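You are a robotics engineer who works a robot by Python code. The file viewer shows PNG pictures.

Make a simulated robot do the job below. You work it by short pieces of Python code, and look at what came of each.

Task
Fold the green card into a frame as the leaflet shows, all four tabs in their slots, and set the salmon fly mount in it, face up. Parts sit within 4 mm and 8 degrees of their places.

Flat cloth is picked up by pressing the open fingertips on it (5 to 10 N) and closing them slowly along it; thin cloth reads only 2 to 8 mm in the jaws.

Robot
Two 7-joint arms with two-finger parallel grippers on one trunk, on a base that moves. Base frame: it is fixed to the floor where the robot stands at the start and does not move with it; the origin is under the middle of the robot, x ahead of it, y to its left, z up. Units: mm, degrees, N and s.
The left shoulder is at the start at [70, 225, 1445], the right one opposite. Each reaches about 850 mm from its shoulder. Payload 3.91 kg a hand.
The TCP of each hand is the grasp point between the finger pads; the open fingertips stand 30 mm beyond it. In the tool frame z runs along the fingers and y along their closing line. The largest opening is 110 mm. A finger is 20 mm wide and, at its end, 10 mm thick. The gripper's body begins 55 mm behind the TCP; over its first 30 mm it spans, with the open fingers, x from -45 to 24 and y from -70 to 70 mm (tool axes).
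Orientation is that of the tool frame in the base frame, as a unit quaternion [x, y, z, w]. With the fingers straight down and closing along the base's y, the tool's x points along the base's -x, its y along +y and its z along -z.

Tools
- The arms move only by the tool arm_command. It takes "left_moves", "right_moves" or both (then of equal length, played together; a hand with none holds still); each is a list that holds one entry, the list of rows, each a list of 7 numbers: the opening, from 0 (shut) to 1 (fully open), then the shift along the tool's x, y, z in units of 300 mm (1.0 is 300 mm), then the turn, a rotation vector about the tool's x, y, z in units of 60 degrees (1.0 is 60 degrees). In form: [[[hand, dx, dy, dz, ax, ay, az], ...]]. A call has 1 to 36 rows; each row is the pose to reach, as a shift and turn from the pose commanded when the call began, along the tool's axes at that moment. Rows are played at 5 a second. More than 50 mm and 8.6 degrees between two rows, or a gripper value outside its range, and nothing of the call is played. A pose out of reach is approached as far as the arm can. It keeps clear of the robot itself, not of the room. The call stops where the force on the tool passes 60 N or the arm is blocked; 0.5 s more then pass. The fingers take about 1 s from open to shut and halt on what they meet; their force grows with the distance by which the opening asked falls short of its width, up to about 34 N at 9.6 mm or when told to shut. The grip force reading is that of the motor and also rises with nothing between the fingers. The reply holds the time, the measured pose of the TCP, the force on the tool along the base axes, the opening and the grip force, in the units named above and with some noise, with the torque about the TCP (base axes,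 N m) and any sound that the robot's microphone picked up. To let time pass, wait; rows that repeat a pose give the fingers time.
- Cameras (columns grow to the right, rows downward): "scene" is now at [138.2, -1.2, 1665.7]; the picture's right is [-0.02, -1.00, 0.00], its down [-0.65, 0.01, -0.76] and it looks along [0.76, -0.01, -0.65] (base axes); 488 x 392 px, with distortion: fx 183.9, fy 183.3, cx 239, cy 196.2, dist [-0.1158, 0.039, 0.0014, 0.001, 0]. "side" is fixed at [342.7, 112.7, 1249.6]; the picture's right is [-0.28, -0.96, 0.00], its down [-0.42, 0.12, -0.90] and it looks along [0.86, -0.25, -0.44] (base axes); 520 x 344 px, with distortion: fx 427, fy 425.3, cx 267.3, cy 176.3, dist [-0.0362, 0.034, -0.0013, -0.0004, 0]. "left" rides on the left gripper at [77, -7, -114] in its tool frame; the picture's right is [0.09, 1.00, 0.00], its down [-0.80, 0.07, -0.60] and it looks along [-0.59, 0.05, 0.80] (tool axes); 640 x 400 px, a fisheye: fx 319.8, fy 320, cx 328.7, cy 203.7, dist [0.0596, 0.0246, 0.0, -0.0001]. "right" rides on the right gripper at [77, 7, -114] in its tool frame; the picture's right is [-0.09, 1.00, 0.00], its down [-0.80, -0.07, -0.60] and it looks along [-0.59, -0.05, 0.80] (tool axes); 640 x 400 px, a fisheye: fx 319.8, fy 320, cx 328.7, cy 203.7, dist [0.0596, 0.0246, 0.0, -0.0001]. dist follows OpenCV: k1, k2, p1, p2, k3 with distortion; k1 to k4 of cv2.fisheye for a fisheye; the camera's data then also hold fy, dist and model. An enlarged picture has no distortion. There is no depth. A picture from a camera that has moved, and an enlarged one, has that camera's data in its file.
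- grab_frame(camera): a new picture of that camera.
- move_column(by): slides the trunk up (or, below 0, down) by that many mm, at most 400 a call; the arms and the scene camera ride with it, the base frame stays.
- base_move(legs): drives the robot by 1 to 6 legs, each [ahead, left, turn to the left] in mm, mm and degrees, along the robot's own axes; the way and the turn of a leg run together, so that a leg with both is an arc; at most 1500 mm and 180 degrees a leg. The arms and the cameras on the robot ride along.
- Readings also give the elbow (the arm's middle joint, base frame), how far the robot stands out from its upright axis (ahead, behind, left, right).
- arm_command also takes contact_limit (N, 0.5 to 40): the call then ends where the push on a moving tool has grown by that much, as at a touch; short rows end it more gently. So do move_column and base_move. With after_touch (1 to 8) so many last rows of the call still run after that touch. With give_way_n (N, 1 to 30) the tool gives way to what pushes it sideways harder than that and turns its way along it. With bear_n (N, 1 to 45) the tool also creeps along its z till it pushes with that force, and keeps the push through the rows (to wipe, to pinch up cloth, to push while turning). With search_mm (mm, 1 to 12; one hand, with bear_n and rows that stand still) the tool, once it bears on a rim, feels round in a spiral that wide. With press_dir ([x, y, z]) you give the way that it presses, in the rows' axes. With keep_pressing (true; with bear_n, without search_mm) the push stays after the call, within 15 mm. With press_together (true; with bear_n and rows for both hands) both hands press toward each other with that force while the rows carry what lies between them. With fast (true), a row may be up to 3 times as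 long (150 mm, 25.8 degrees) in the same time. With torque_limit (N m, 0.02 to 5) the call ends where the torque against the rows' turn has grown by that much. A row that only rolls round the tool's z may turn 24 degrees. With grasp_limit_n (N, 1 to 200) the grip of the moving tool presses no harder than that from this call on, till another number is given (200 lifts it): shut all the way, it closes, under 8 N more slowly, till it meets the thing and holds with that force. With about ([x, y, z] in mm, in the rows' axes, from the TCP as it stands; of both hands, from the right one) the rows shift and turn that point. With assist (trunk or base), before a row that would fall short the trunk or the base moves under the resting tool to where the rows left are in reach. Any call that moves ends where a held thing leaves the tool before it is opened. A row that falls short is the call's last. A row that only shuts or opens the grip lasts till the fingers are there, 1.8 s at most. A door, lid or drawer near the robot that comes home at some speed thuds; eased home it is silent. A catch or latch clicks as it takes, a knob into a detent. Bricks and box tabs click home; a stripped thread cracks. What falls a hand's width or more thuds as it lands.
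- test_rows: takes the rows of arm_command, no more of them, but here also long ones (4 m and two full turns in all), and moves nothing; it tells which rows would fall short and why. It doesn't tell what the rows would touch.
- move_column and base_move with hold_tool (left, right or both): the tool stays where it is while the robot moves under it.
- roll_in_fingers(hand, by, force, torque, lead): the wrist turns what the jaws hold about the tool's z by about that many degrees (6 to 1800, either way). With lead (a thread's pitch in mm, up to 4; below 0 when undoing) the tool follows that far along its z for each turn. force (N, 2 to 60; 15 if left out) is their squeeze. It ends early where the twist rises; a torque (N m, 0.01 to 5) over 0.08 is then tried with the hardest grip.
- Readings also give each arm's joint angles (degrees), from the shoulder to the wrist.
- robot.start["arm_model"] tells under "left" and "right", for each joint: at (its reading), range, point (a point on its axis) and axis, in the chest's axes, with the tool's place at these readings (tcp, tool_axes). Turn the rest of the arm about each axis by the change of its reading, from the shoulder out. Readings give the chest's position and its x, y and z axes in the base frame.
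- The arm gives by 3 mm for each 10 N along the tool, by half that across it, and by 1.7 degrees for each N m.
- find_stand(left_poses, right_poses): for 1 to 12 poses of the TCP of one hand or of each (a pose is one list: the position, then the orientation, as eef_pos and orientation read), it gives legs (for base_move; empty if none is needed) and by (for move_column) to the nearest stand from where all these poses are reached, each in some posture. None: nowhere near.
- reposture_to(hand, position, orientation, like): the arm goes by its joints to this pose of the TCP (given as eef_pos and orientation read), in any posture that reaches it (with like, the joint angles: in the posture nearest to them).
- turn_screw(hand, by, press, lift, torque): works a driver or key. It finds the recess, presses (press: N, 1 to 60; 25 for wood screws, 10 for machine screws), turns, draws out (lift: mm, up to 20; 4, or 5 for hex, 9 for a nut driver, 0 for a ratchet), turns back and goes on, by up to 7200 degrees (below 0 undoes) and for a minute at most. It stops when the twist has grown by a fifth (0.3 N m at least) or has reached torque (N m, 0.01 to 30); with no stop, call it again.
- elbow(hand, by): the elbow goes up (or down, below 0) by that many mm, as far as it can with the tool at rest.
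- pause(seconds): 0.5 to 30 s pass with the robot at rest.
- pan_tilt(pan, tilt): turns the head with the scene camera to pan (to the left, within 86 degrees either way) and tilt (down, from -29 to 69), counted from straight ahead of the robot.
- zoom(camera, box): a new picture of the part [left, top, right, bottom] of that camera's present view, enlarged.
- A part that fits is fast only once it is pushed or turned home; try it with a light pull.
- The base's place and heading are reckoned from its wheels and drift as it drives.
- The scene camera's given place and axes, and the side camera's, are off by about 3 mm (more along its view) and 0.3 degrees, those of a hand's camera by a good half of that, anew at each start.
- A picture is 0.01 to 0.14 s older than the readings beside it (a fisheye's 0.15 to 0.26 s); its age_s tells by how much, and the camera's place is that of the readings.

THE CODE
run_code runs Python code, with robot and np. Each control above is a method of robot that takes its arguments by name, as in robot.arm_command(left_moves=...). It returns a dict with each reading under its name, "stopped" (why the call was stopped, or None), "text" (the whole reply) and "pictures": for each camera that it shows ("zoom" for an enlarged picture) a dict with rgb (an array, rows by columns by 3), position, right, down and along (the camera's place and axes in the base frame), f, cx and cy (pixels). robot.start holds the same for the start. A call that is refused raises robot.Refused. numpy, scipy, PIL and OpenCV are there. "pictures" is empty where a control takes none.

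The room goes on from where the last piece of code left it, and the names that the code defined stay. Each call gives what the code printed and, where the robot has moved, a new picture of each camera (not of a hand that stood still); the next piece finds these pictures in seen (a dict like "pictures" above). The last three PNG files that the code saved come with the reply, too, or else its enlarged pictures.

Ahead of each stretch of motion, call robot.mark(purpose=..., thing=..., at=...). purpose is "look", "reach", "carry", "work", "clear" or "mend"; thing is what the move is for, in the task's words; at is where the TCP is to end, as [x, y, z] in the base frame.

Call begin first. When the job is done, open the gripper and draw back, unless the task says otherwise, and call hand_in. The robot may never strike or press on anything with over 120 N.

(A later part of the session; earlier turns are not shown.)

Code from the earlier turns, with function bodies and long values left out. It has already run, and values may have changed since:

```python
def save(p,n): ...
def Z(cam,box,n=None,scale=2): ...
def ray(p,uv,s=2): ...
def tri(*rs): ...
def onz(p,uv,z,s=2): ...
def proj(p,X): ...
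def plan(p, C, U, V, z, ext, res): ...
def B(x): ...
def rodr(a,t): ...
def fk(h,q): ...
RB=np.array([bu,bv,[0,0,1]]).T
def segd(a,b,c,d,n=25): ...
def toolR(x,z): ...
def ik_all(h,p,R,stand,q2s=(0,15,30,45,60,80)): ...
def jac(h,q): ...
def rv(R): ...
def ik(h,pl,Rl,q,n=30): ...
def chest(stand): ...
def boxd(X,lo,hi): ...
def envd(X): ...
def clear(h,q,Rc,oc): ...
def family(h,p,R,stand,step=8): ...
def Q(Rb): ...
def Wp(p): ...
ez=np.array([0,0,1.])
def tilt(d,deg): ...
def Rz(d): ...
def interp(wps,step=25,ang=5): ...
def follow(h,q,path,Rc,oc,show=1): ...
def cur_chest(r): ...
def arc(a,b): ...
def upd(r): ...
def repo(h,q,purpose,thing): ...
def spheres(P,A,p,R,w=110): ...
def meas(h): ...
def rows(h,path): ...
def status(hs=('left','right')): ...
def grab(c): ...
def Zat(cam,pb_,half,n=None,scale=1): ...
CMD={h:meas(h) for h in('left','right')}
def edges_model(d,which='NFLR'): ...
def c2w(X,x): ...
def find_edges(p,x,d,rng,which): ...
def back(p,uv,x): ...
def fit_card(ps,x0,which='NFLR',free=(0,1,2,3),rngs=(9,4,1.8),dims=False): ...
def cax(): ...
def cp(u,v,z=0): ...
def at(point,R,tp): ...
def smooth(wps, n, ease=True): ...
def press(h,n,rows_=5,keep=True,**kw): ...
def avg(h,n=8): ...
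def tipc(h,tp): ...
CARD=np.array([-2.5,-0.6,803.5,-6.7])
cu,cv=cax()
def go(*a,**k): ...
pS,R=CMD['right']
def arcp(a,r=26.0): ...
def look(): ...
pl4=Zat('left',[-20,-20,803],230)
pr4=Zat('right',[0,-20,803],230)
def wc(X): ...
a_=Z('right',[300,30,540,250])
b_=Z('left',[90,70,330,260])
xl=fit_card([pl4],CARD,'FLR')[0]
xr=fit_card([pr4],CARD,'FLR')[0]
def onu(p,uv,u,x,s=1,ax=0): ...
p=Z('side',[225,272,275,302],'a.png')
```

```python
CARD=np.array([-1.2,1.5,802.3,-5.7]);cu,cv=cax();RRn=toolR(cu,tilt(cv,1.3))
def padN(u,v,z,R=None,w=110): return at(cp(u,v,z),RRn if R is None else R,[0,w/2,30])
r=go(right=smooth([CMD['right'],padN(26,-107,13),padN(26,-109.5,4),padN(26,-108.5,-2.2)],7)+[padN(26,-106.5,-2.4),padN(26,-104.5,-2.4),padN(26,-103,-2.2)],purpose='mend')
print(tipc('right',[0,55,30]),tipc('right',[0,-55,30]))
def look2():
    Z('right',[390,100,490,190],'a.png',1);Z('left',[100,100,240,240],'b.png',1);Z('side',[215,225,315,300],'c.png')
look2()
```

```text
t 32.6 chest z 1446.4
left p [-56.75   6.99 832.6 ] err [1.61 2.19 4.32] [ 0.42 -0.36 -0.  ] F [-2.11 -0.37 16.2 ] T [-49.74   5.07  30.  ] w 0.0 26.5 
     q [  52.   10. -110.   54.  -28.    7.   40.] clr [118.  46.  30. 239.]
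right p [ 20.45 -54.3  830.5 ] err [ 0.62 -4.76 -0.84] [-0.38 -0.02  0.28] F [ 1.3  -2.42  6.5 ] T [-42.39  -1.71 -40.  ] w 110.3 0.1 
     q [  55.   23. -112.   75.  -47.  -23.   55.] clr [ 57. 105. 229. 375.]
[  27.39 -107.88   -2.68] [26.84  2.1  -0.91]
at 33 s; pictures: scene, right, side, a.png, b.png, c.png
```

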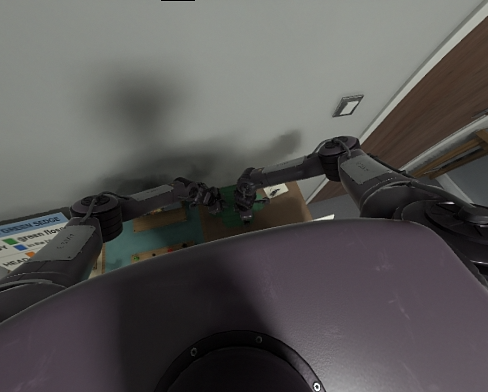

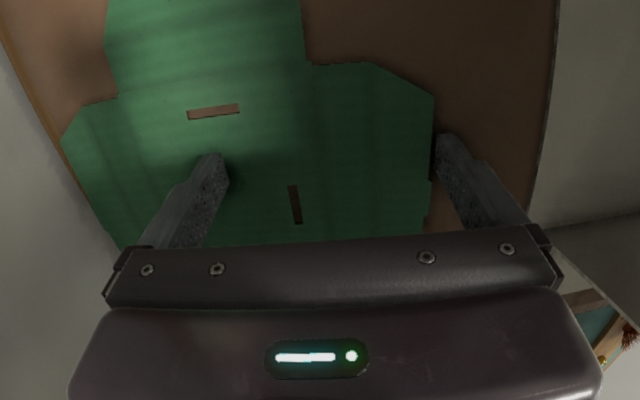

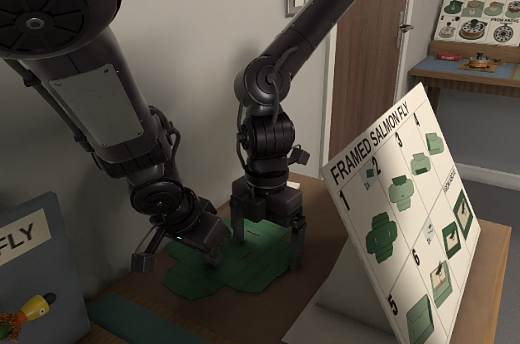

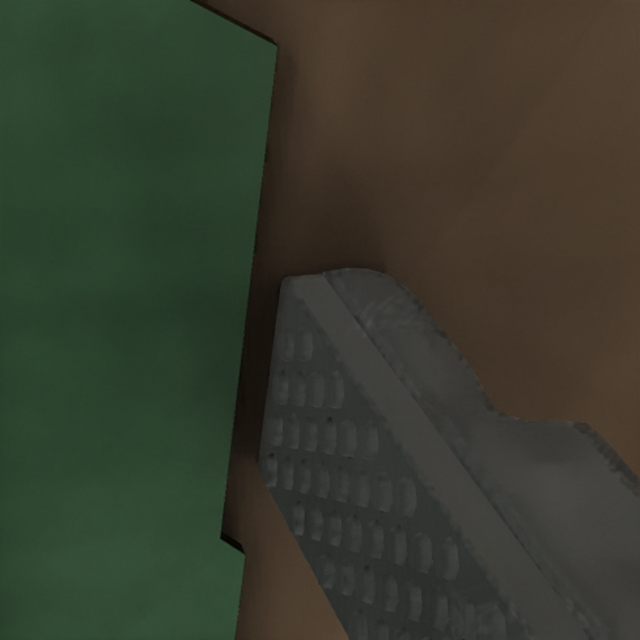

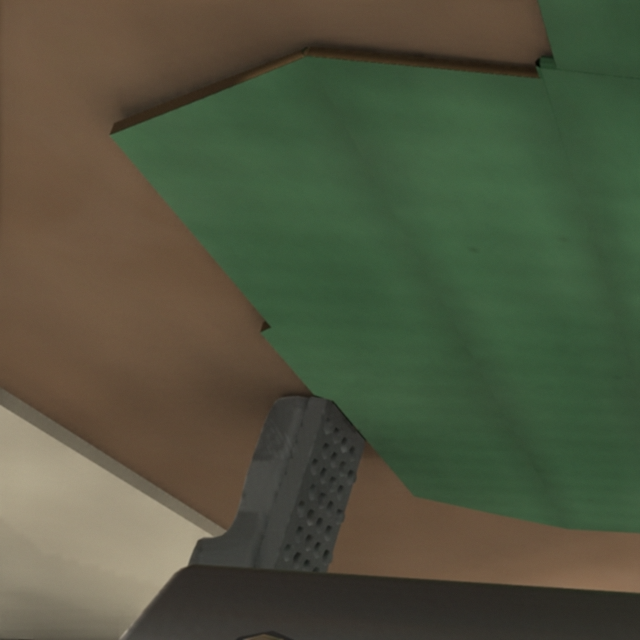

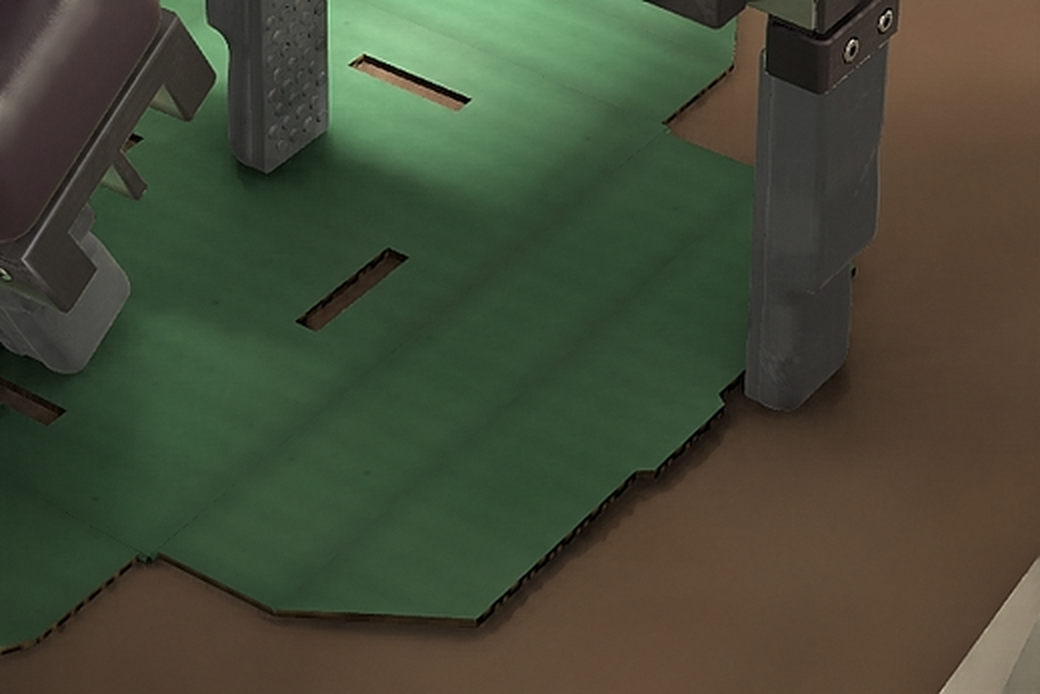

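```python
r=go(right=[padN(26,-103,-1.2),padN(26,-102.6,-0.4),padN(26,-102,0.0)],purpose='work')
print(tipc('right',[0,55,30]),tipc('right',[0,-55,30]));look2()
```

```text
t 33.4 chest z 1446.6
left p [-56.75   7.13 832.6 ] err [1.6  2.33 4.32] [ 0.33 -0.43 -0.07] F [-1.64 -1.34 15.5 ] T [-42.39  -1.71  20.  ] w 0.0 26.2 
     q [  52.   10. -110.   54.  -28.    7.   40.] clr [116.  47.  30. 239.]
right p [ 21.41 -51.78 831.  ] err [ 1.48 -3.24 -2.54] [-0.27  0.02  0.28] F [ 1.02 -4.35  0.2 ] T [-170.14    7.31   60.  ] w 110.3 0.4 
     q [  55.   23. -112.   75.  -47.  -23.   55.] clr [ 58. 104. 229. 376.]
[  28.07 -105.23   -2.28] [27.52  4.75 -0.31]
at 33 s; pictures: scene, side, a.png, b.png, c.png
```

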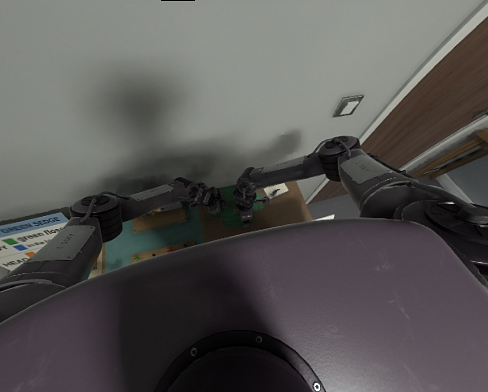

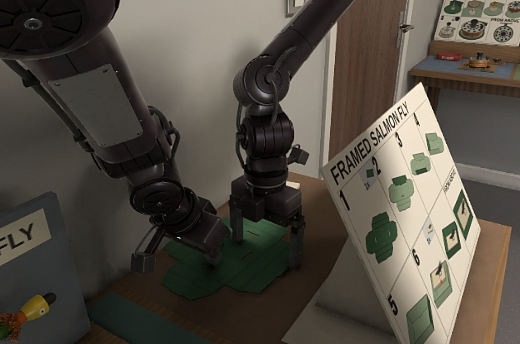

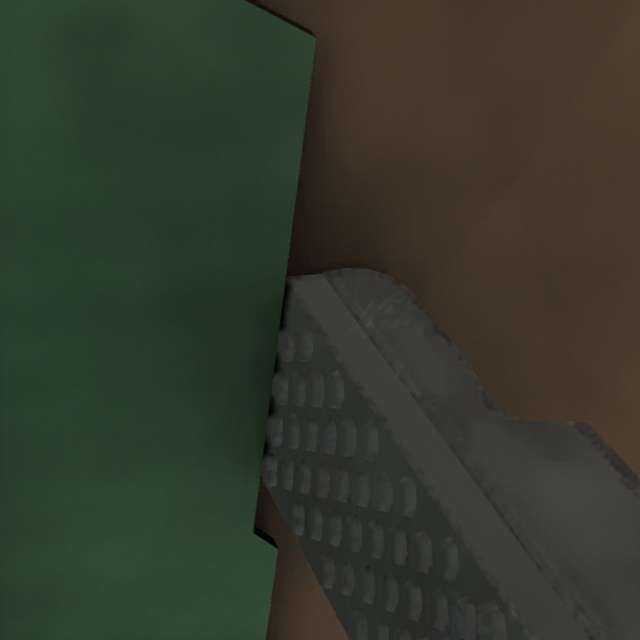

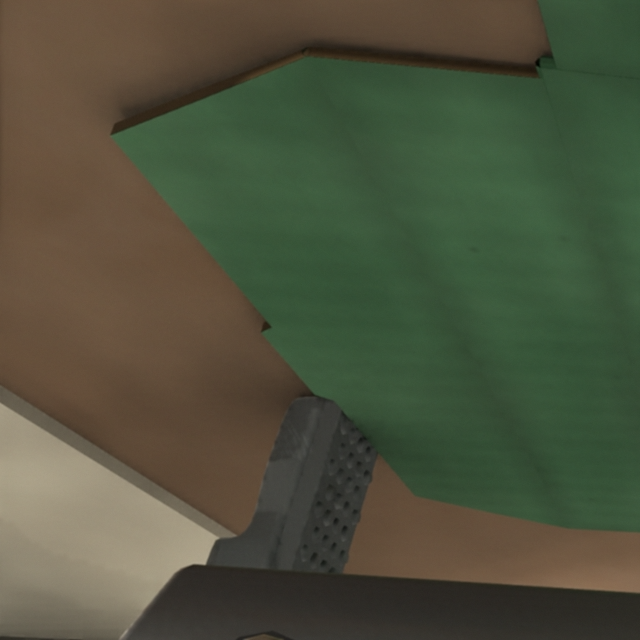

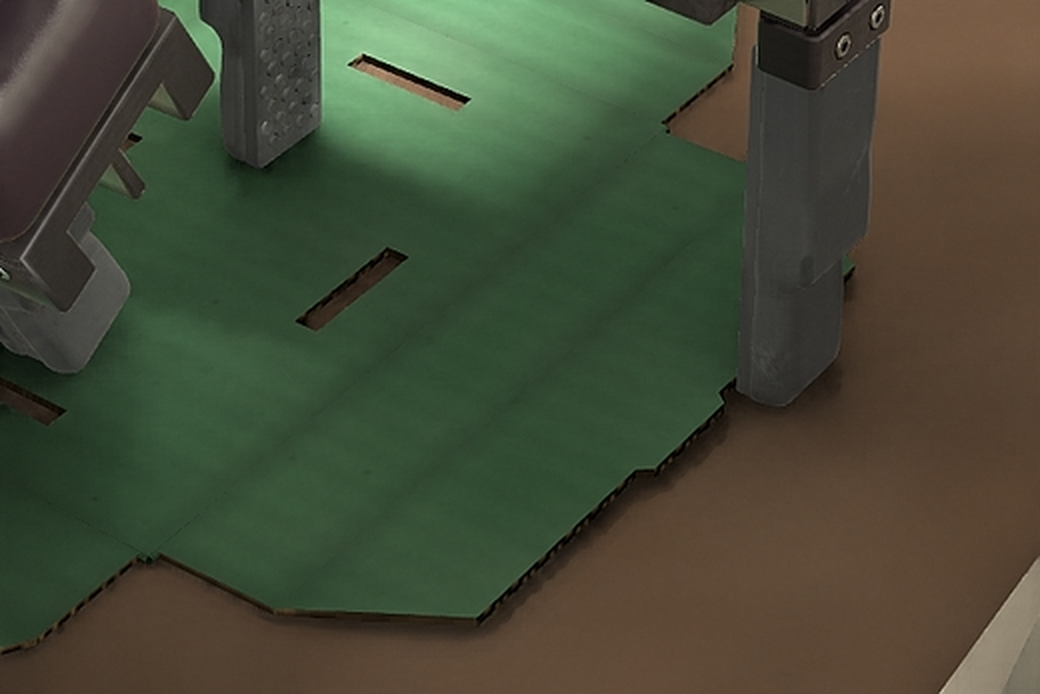

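```python
r=go(right=[padN(26,-102+z*z/100,z) for z in(1.5,4,7,10,12)],purpose='work')
print(tipc('right',[0,55,30]),tipc('right',[0,-55,30]));look2()
```

```text
t 34.7 chest z 1446.7
left p [-56.62   7.42 832.6 ] err [1.73 2.62 4.32] [ 0.37 -0.53 -0.06] F [-1.59 -0.84 15.5 ] T [-34.47 -22.62  10.  ] w 0.0 26.7 
     q [  52.   10. -110.   54.  -28.    7.   40.] clr [117.  46.  29. 239.]
right p [ 22.8  -49.25 844.3 ] err [ 2.72 -2.14 -1.24] [-0.23 -0.08  0.28] F [ 0.74 -2.59 -1.4 ] T [-83.65 -31.67  70.  ] w 110.3 0.1 
     q [  56.   24. -111.   77.  -48.  -24.   56.] clr [ 63. 101. 229. 377.]
[  29.25 -102.54   10.97] [28.7   7.44 13.04]
at 35 s; pictures: scene, right, side, a.png, b.png, c.png
```

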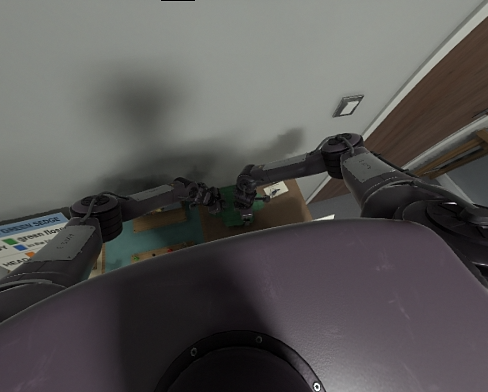

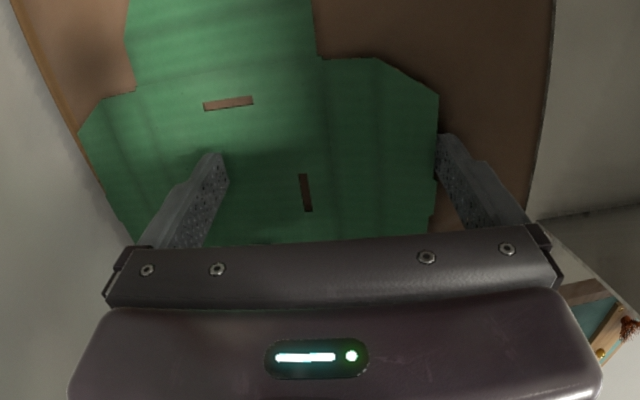

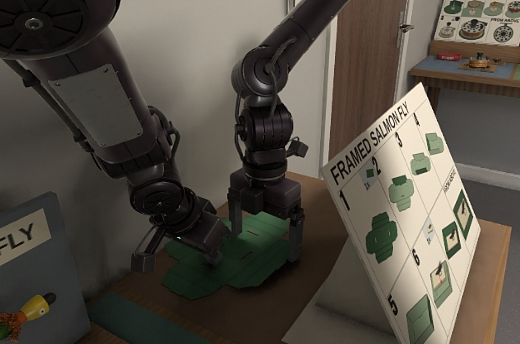

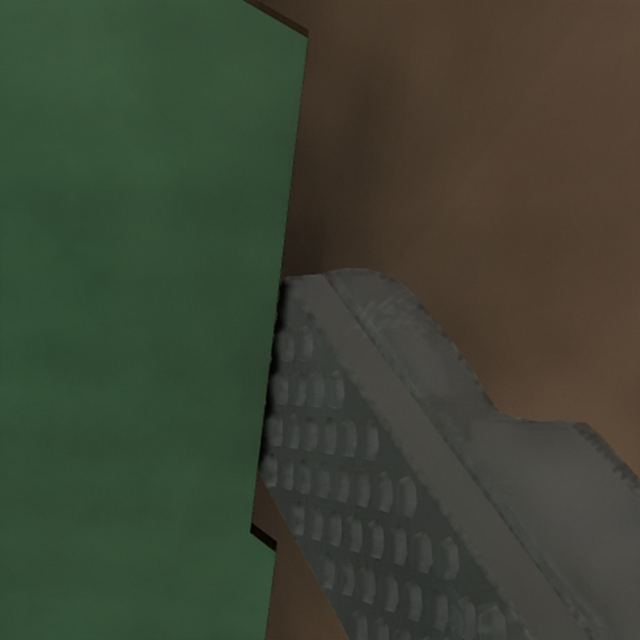

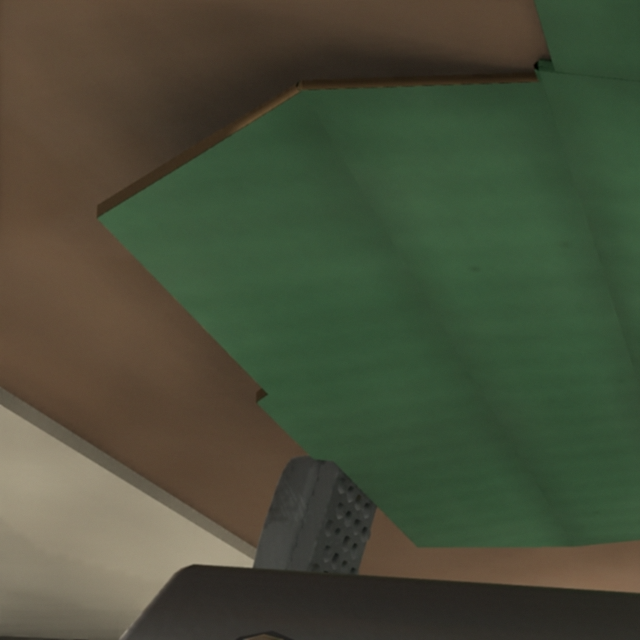

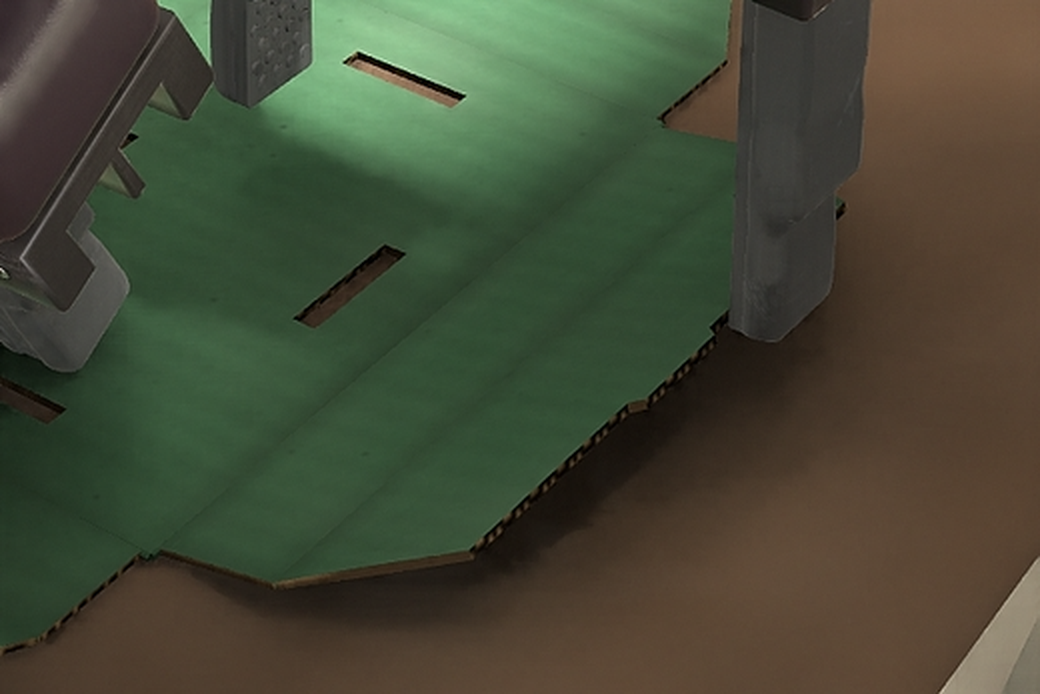

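```python
LA,LB,HV,HU=25.6,29.3,50.6,77.6
def chain(t1,t2,c=LB,off=1.6):
    a=np.radians(t1);b=np.radians(t1+t2);return np.array([LA*np.cos(a)+c*np.cos(b)+off*np.sin(b),LA*np.sin(a)+c*np.sin(b)-off*np.cos(b)])
b_=Z('left',[100,100,240,240]);xl=fit_card([Zat('left',[-20,-20,803],230)],CARD,'FLR')[0];print(xl)
print(onu(b_,(535,82),-75.6,xl),onu(b_,(300,90),-75.6,xl),onu(b_,(100,217),-59,xl))
P=[]
for t in[(13,15),(16,22),(20,30),(24,38),(28,46),(32,53),(34,57)]:
    s,z=chain(*t);P.append(padN(26,-HV-s+2,z-2+1.2));print(t,s,z)
r=go(right=P,purpose='work')
def look3():
    Z('right',[320,20,520,220],'a.png',1);Z('left',[110,80,310,250],'b.png',1);Z('side',[205,205,315,300],'c.png')
print(tipc('right',[0,55,30]));look3()
```

```text
[ -0.51   0.76 802.9   -4.89]
[-75.6  -51.38   0.17] [-75.6  -76.03   4.78] [ -59.   -103.48   13.09]
(13, 15) 51.56539262972601 18.10154763225526
(16, 22) 48.68207285721897 23.83438033018621
(20, 30) 44.115479164925226 30.17235767702471
(24, 38) 38.55499665385147 35.53166803304962
(28, 46) 32.21765161612792 39.74241992900435
(32, 53) 25.857606041057682 42.61498863006194
(34, 57) 22.311762661046885 43.638799647233036
t 36.7 chest z 1445.1
left p [-56.55   7.5  832.6 ] err [1.8  2.69 4.32] [ 0.37 -0.53 -0.06] F [-1.64  0.29 15.9 ] T [-61.03 -66.15 -10.  ] w 0.0 26.3 
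     q [  52.   11. -110.   54.  -28.    7.   40.] clr [118.  45.  28. 239.]
right p [ 23.99 -19.2  875.7 ] err [ 0.97 -1.59 -0.68] [0.05 0.15 0.13] F [-0.46  0.83  0.7 ] T [  1.14 -28.26   0.  ] w 110.3 0.1 
     q [  61.   25. -109.   79.  -53.  -21.   57.] clr [102.  72. 227. 392.]
[ 27.17 -72.38  42.13]
at 37 s; pictures: scene, right, side, a.png, b.png, c.png
```

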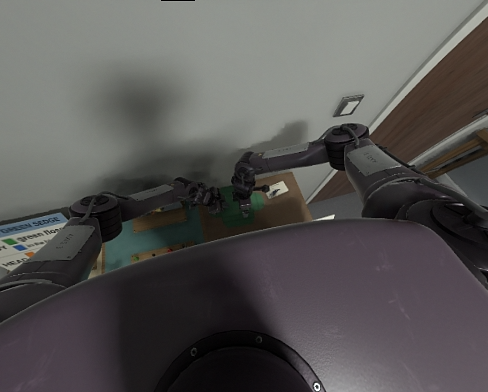

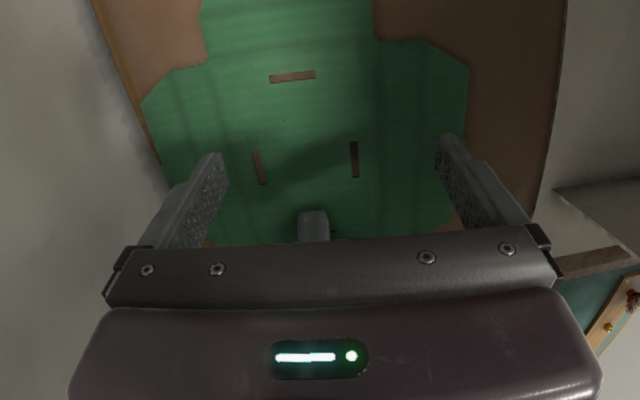

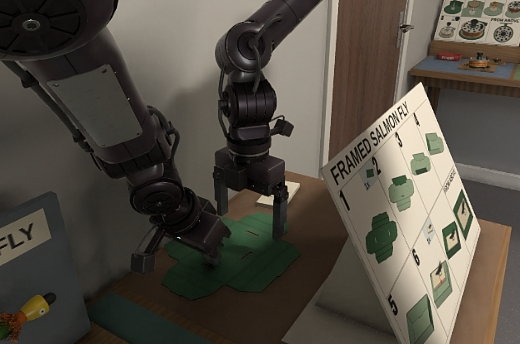

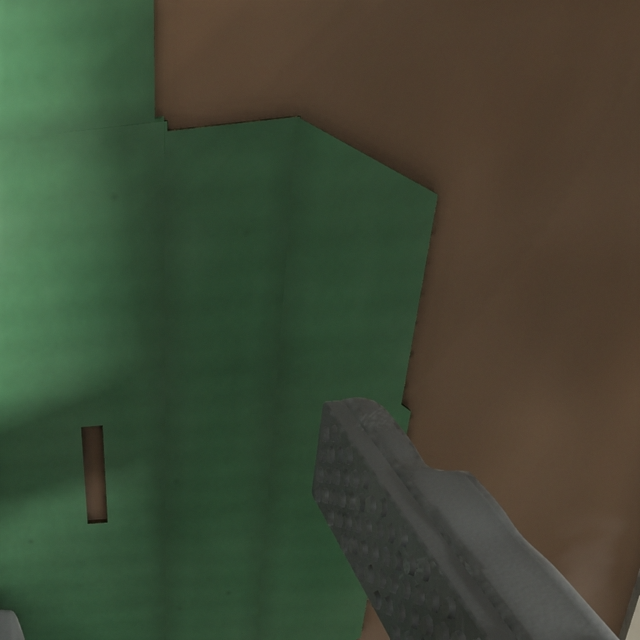

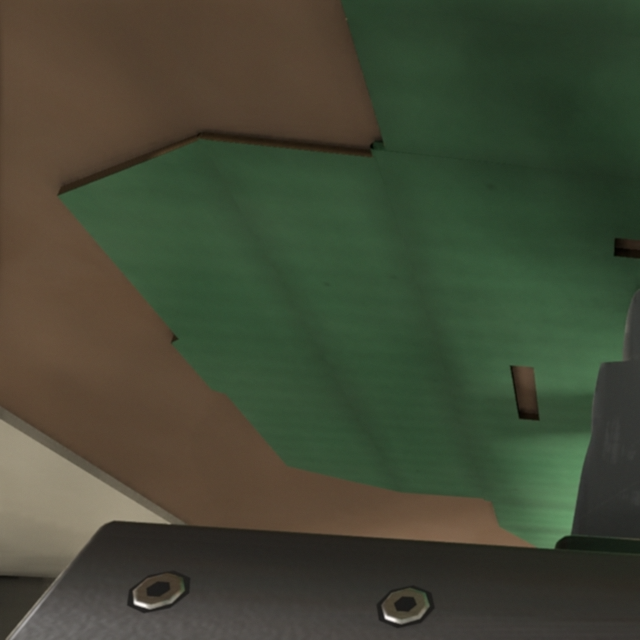

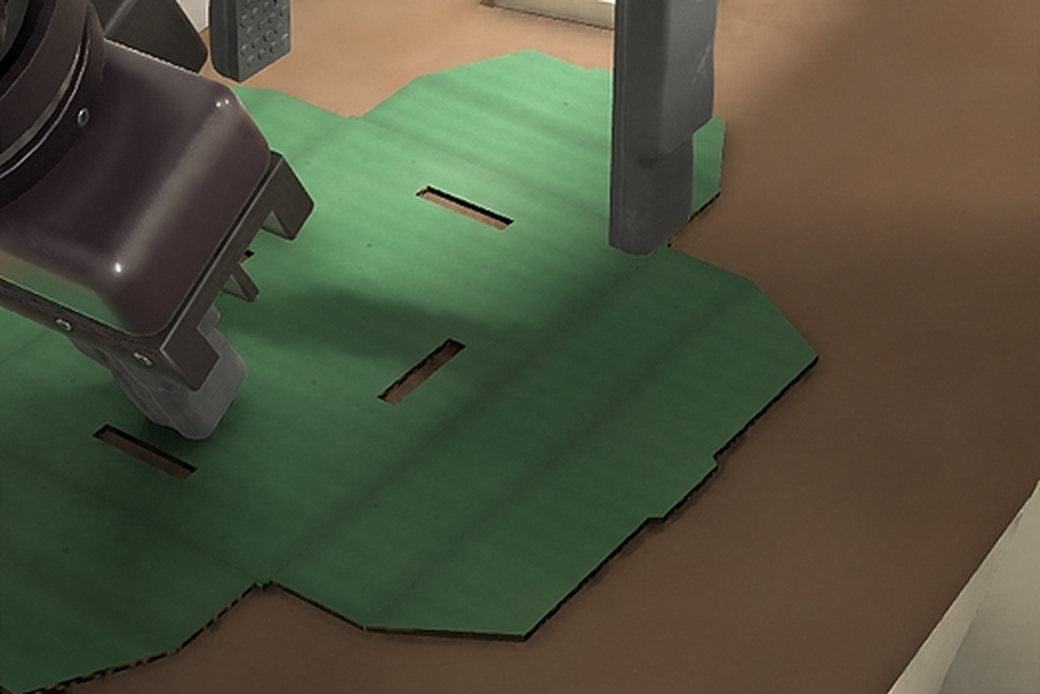

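```python
b_=Z('left',[100,100,240,240],'a.png',1);xl=fit_card([Zat('left',[-20,-20,803],230)],CARD,'FLR')[0];xr=fit_card([Zat('right',[0,-20,803],230)],CARD,'FLR');print(xl,xr)
b2=Z('left',[110,80,310,250])
print(onu(b2,(371,156),-75.6,xl),onu(b2,(201,137),-75.6,xl),onu(b2,(59,195),-59,xl))
p=Z('side',[225,272,275,302],'b.png')
```

```text
[ -0.43   0.82 802.89  -4.83] (array([ -0.05,   5.01, 801.5 ,  -5.48]), 0.31, 72)
[-75.6  -51.49  -0.25] [-75.6  -76.54  -0.47] [ -59.   -105.53    0.3 ]
at 37 s; pictures: a.png, b.png
```

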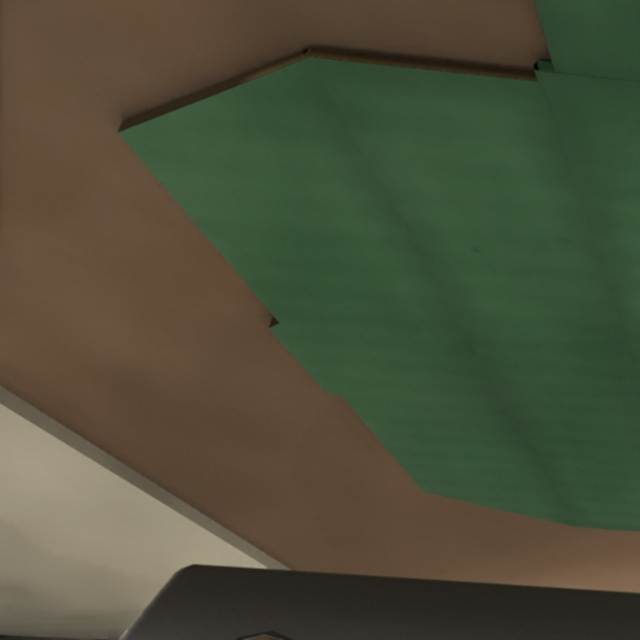

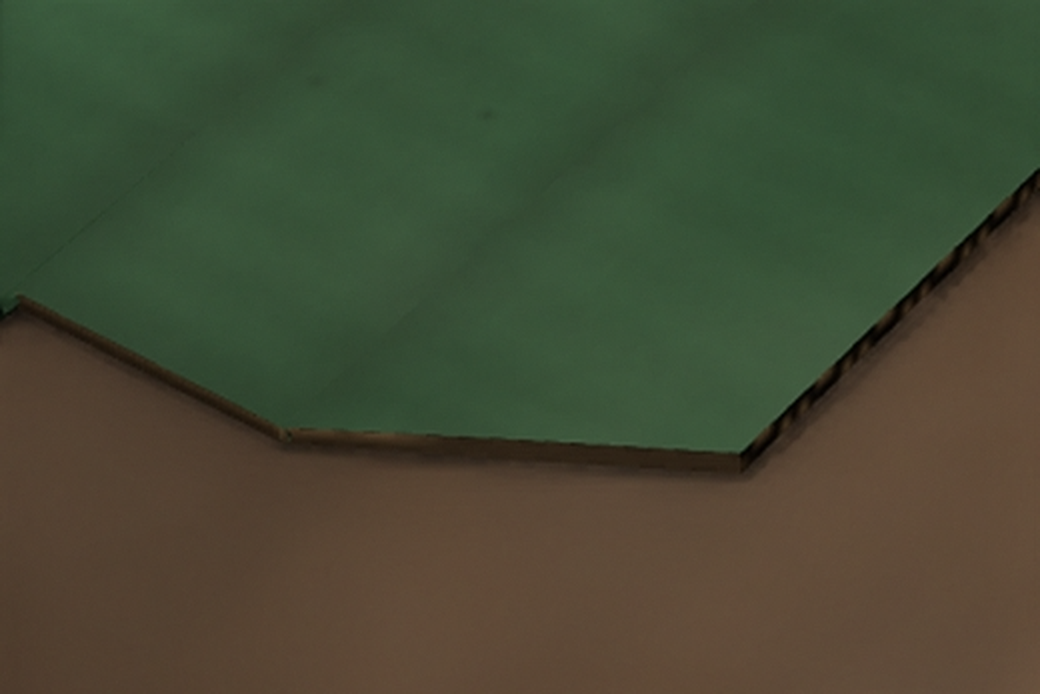

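```python
CARD=np.array([-0.8,2.6,802.3,-5.1]);cu,cv=cax()
RRn=toolR(cu,cv*np.tan(np.radians(2.0))-cu*np.tan(np.radians(2.5))-ez)
def padN(u,v,z,R=None,w=110): return at(cp(u+10,v,z),RRn if R is None else R,[10,w/2,30])
r=go(right=smooth([CMD['right'],padN(24,-101,24),padN(24,-107,7),padN(24,-107,-0.2)],8)+[padN(24,-105,-0.3),padN(24,-103,-0.3)],purpose='mend')
print(tipc('right',[10,55,30]),tipc('right',[10,-55,30]))
r=press('left',30,rows_=3,purpose='work')
print(tipc('right',[10,55,30]),tipc('right',[10,-55,30]));look2()
```

```text
t 39.7 chest z 1445.5
left p [-56.55   7.5  832.6 ] err [1.8  2.69 4.32] [ 0.37 -0.53 -0.06] F [-1.53 -0.63 15.7 ] T [-48.04 -37.32   0.  ] w 0.0 26.6 
     q [  52.   11. -110.   54.  -28.    7.   40.] clr [118.  45.  29. 239.]
right p [ 21.36 -52.14 832.9 ] err [ 1.3  -3.59 -1.41] [-0.27  0.28  0.01] F [-0.24 -2.77  0.3 ] T [-70.65  -2.84 -10.  ] w 110.3 0.0 
     q [  55.   25. -111.   77.  -43.  -23.   53.] clr [ 61. 104. 238. 379.]
[  35.48 -106.62   -1.47] [35.48  3.33  1.81]
t 40.4 chest z 1446.2
left p [-56.69   7.49 832.4 ] err [1.66 2.69 4.12] [ 0.39 -0.8  -0.21] F [-5.1  -3.32 31.9 ] T [-138.46  -76.34   20.  ] w 0.0 26.9 
     q [  52.   10. -110.   53.  -28.    8.   39.] clr [116.  47.  29. 237.]
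right p [ 21.68 -51.35 834.6 ] err [ 1.63 -2.8   0.29] [ 0.05  0.41 -0.15] F [-0.12 -0.43 -0.7 ] T [-14.13  -0.57 -20.  ] w 110.3 0.0 
     q [  55.   25. -111.   77.  -43.  -23.   53.] clr [ 59. 106. 237. 378.]
[  35.5  -105.65   -0.08] [35.81  4.28  3.78]
at 40 s; pictures: scene, right, side, a.png, b.png, c.png
```

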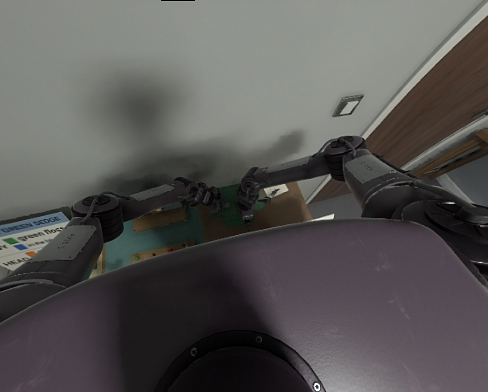

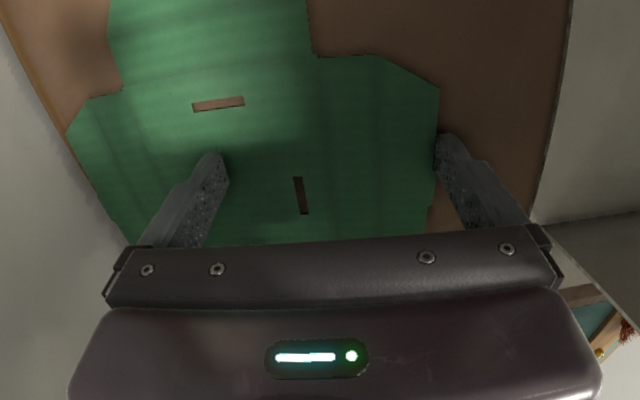

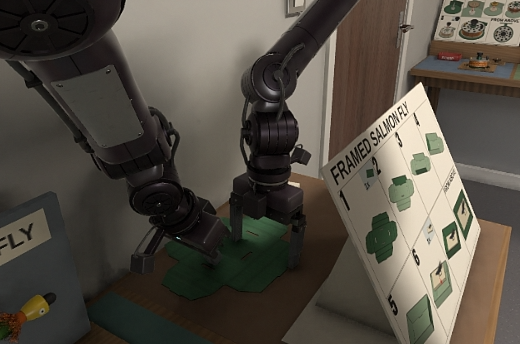

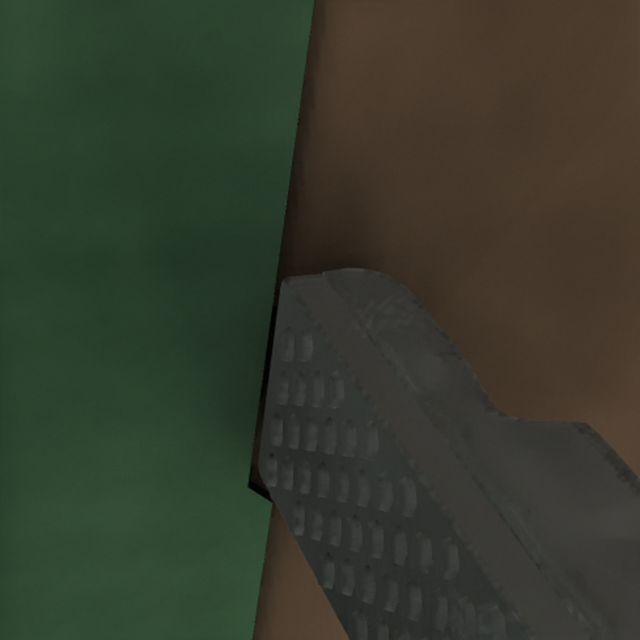

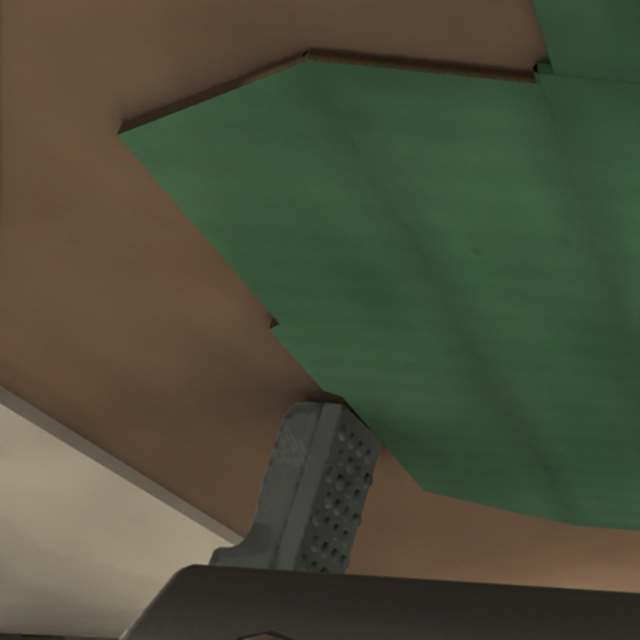

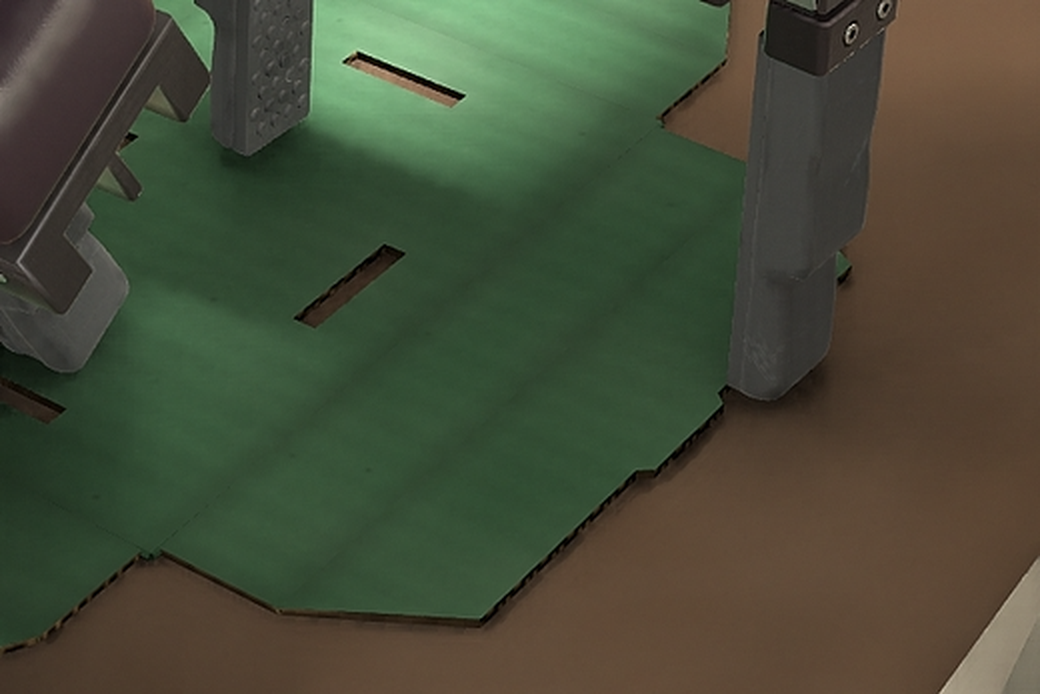

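```python
r=go(right=[padN(25,-103.6,-1.3),padN(25,-103.3,-2.5),padN(25,-102.5,-3.8),padN(25,-101.5,-5)],purpose='work')
print(tipc('right',[10,55,30]),tipc('right',[10,-55,30]));look2()
```

```text
t 41.4 chest z 1444.9
left p [-56.63   7.56 832.4 ] err [0.07 0.07 8.1 ] [ 0.39 -0.8  -0.21] F [-4.89 -3.24 30.4 ] T [-111.34  -46.94    0.  ] w 0.0 26.2 
     q [  52.   10. -110.   52.  -28.    8.   39.] clr [118.  45.  28. 237.]
right p [ 21.54 -49.73 831.  ] err [ 0.36 -2.58  1.39] [-0.67  0.37  0.02] F [ 0.56 -5.14  8.7 ] T [-664.71  -12.6    30.  ] w 110.3 0.1 
     q [  55.   25. -111.   76.  -44.  -22.   52.] clr [ 61. 104. 237. 379.]
[  35.43 -104.43   -2.99] [35.41  5.55 -0.5 ]
at 41 s; pictures: scene, side, a.png, b.png, c.png
```

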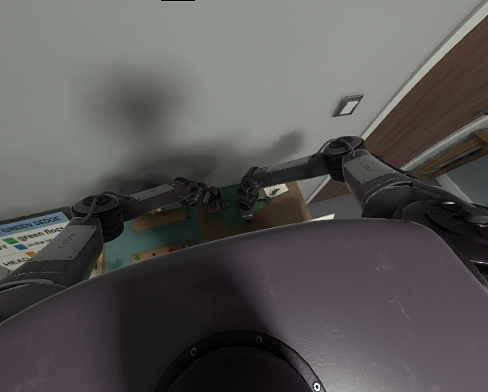

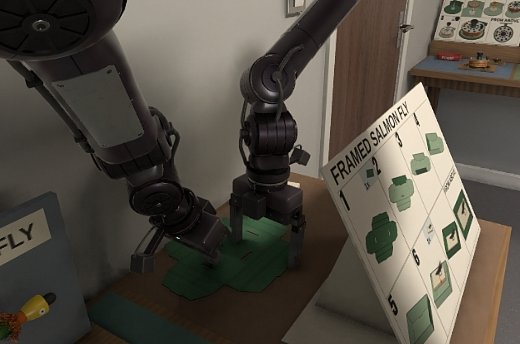

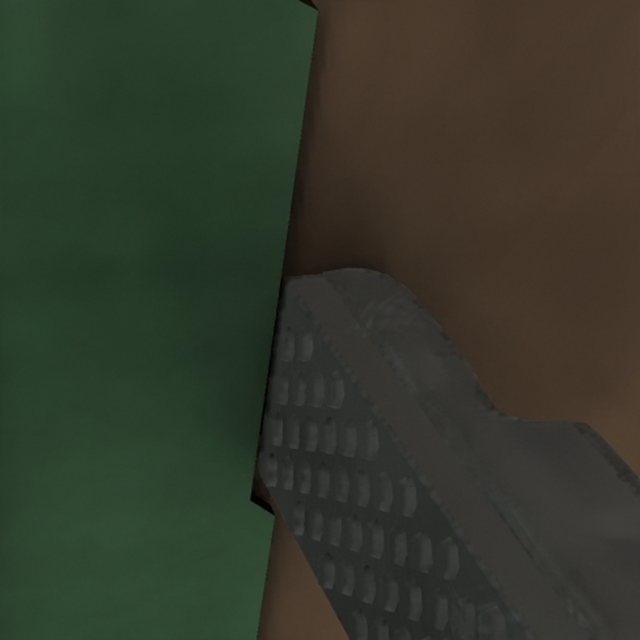

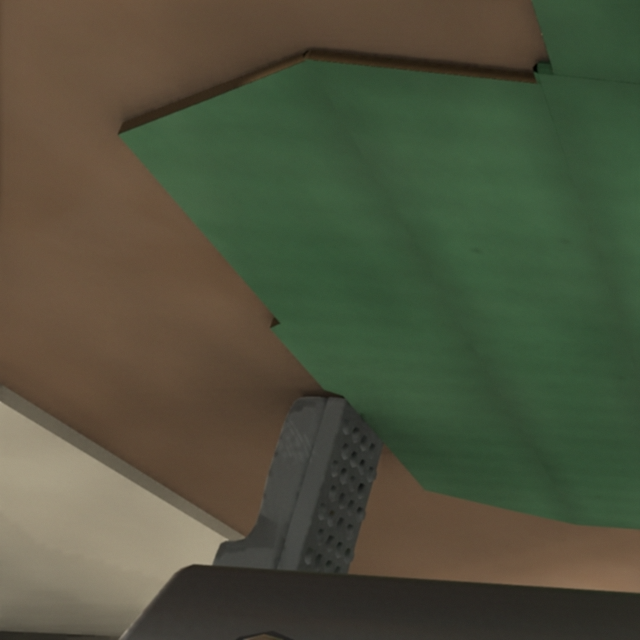

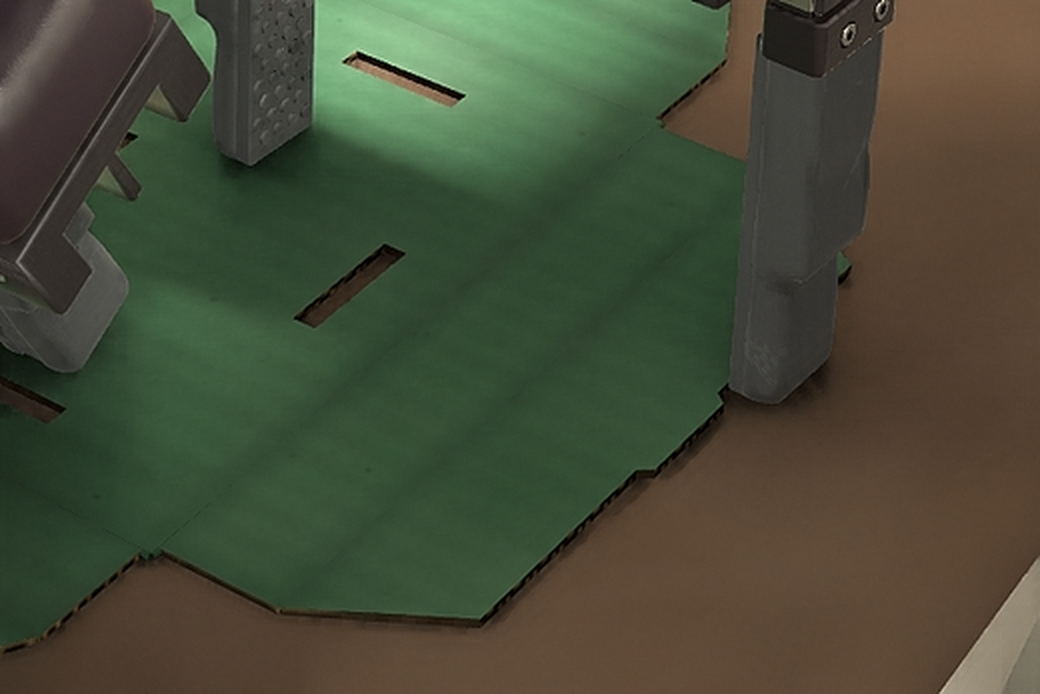

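```python
def inw(h): return LB-np.sqrt(LB**2-h*h)
r=go(right=[padN(25,-100.5,-3)]+[padN(25,-100.3+inw(h)+h*0.04,h-1.1) for h in(0,3,7,11,14.5,17)],purpose='work')
print(tipc('right',[10,55,30]),tipc('right',[10,-55,30]));look2()
```

```text
t 43.7 chest z 1446.3
left p [-57.64   8.23 832.6 ] err [-0.95  0.74  8.3 ] [ 0.39 -0.8  -0.21] F [-3.72 -2.56 30.8 ] T [-111.34  -46.94  -30.  ] w 0.0 26.6 
     q [  52.   10. -110.   53.  -28.    8.   39.] clr [116.  47.  28. 237.]
right p [ 22.54 -41.12 850.1 ] err [ 0.71 -1.26 -0.41] [ 0.11 -0.06 -0.  ] F [-0.69 -0.45 -0.9 ] T [ 6.21 21.48 30.  ] w 110.3 0.1 
     q [  57.   26. -111.   79.  -45.  -22.   54.] clr [ 70.  97. 236. 382.]
[ 35.84 -95.31  15.39] [35.85 14.61 19.45]
at 44 s; pictures: scene, right, side, a.png, b.png, c.png
```

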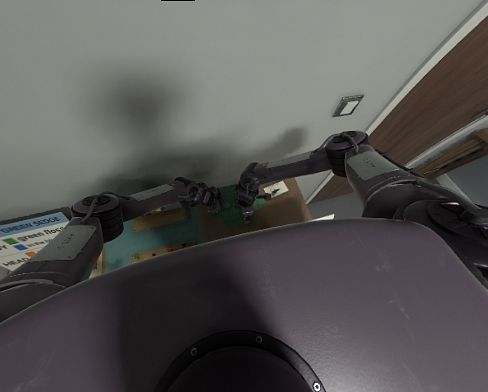

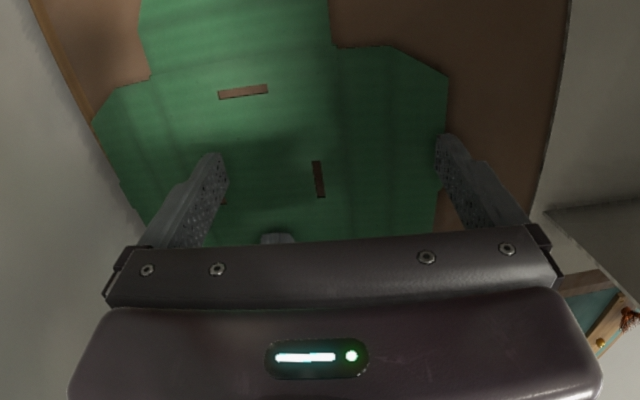

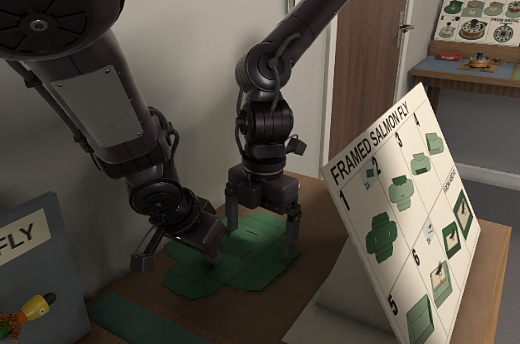

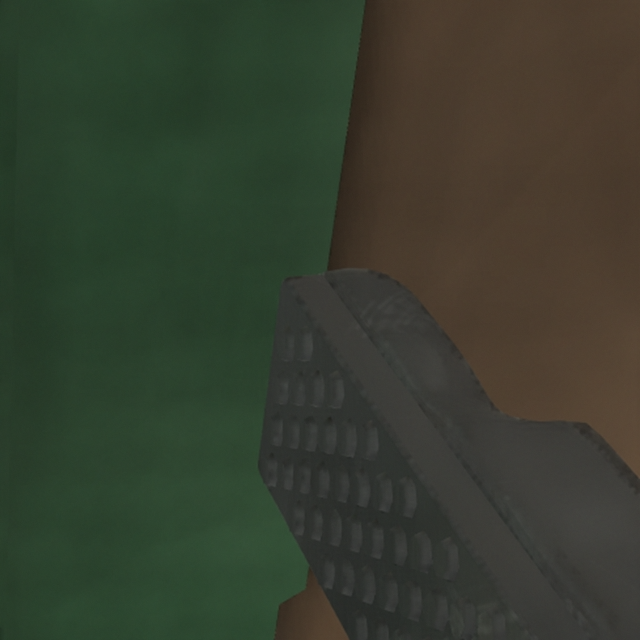

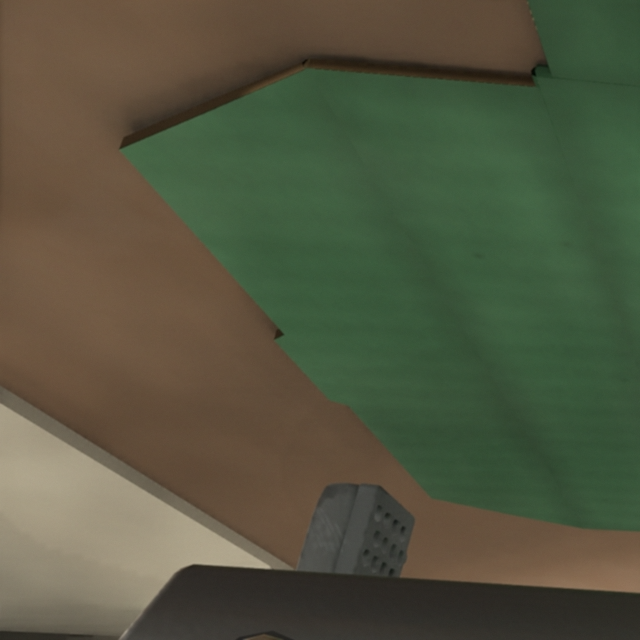

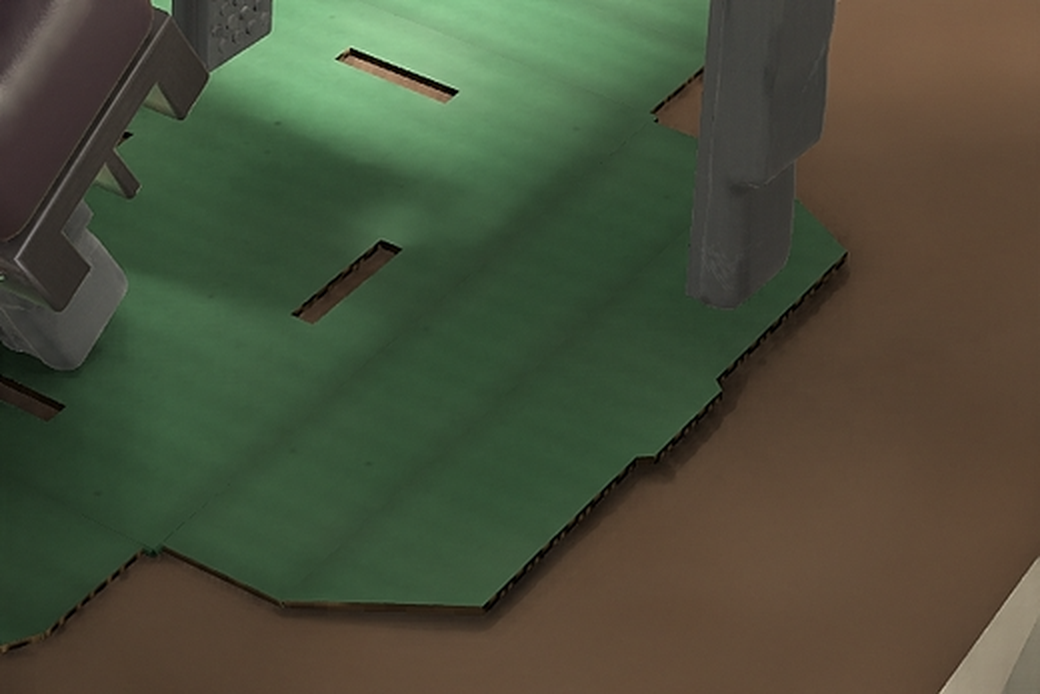

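```python
r=go(right=smooth([CMD['right'],padN(25,-103.5,11),padN(25,-105.5,4),padN(25,-104.5,-1.2)],6)+[padN(25,-102.5,-1.3),padN(25,-100.8,-1.2)],purpose='mend')
print(tipc('right',[10,55,30]),tipc('right',[10,-55,30]));look2()
print(fit_card([Zat('left',[-20,-20,803],230)],CARD,'FLR'),fit_card([Zat('right',[0,-20,803],230)],CARD,'FLR'))
```

```text
t 45.7 chest z 1445.9
left p [-57.57   8.16 832.6 ] err [-0.88  0.67  8.3 ] [ 0.49 -0.75 -0.19] F [-4.43 -2.58 30.1 ] T [-81.37 -88.2  -70.  ] w 0.0 27.0 
     q [  52.   10. -110.   52.  -28.    8.   39.] clr [119.  44.  29. 239.]
right p [ 23.55 -50.49 832.5 ] err [ 2.31 -4.05 -0.91] [-0.4  -0.01  0.01] F [ 0.76 -3.01  3.6 ] T [-312.01   15.75  -10.  ] w 110.3 0.1 
     q [  55.   25. -112.   76.  -44.  -22.   53.] clr [ 63. 102. 239. 382.]
[  37.7  -104.84   -1.73] [37.68  5.11  1.35]
(array([ -0.19,   1.42, 804.27,  -4.18]), 0.11, 89) (array([ -0.83,   4.73, 802.7 ,  -4.08]), 0.03, 43)
at 46 s; pictures: scene, right, side, a.png, b.png, c.png
```

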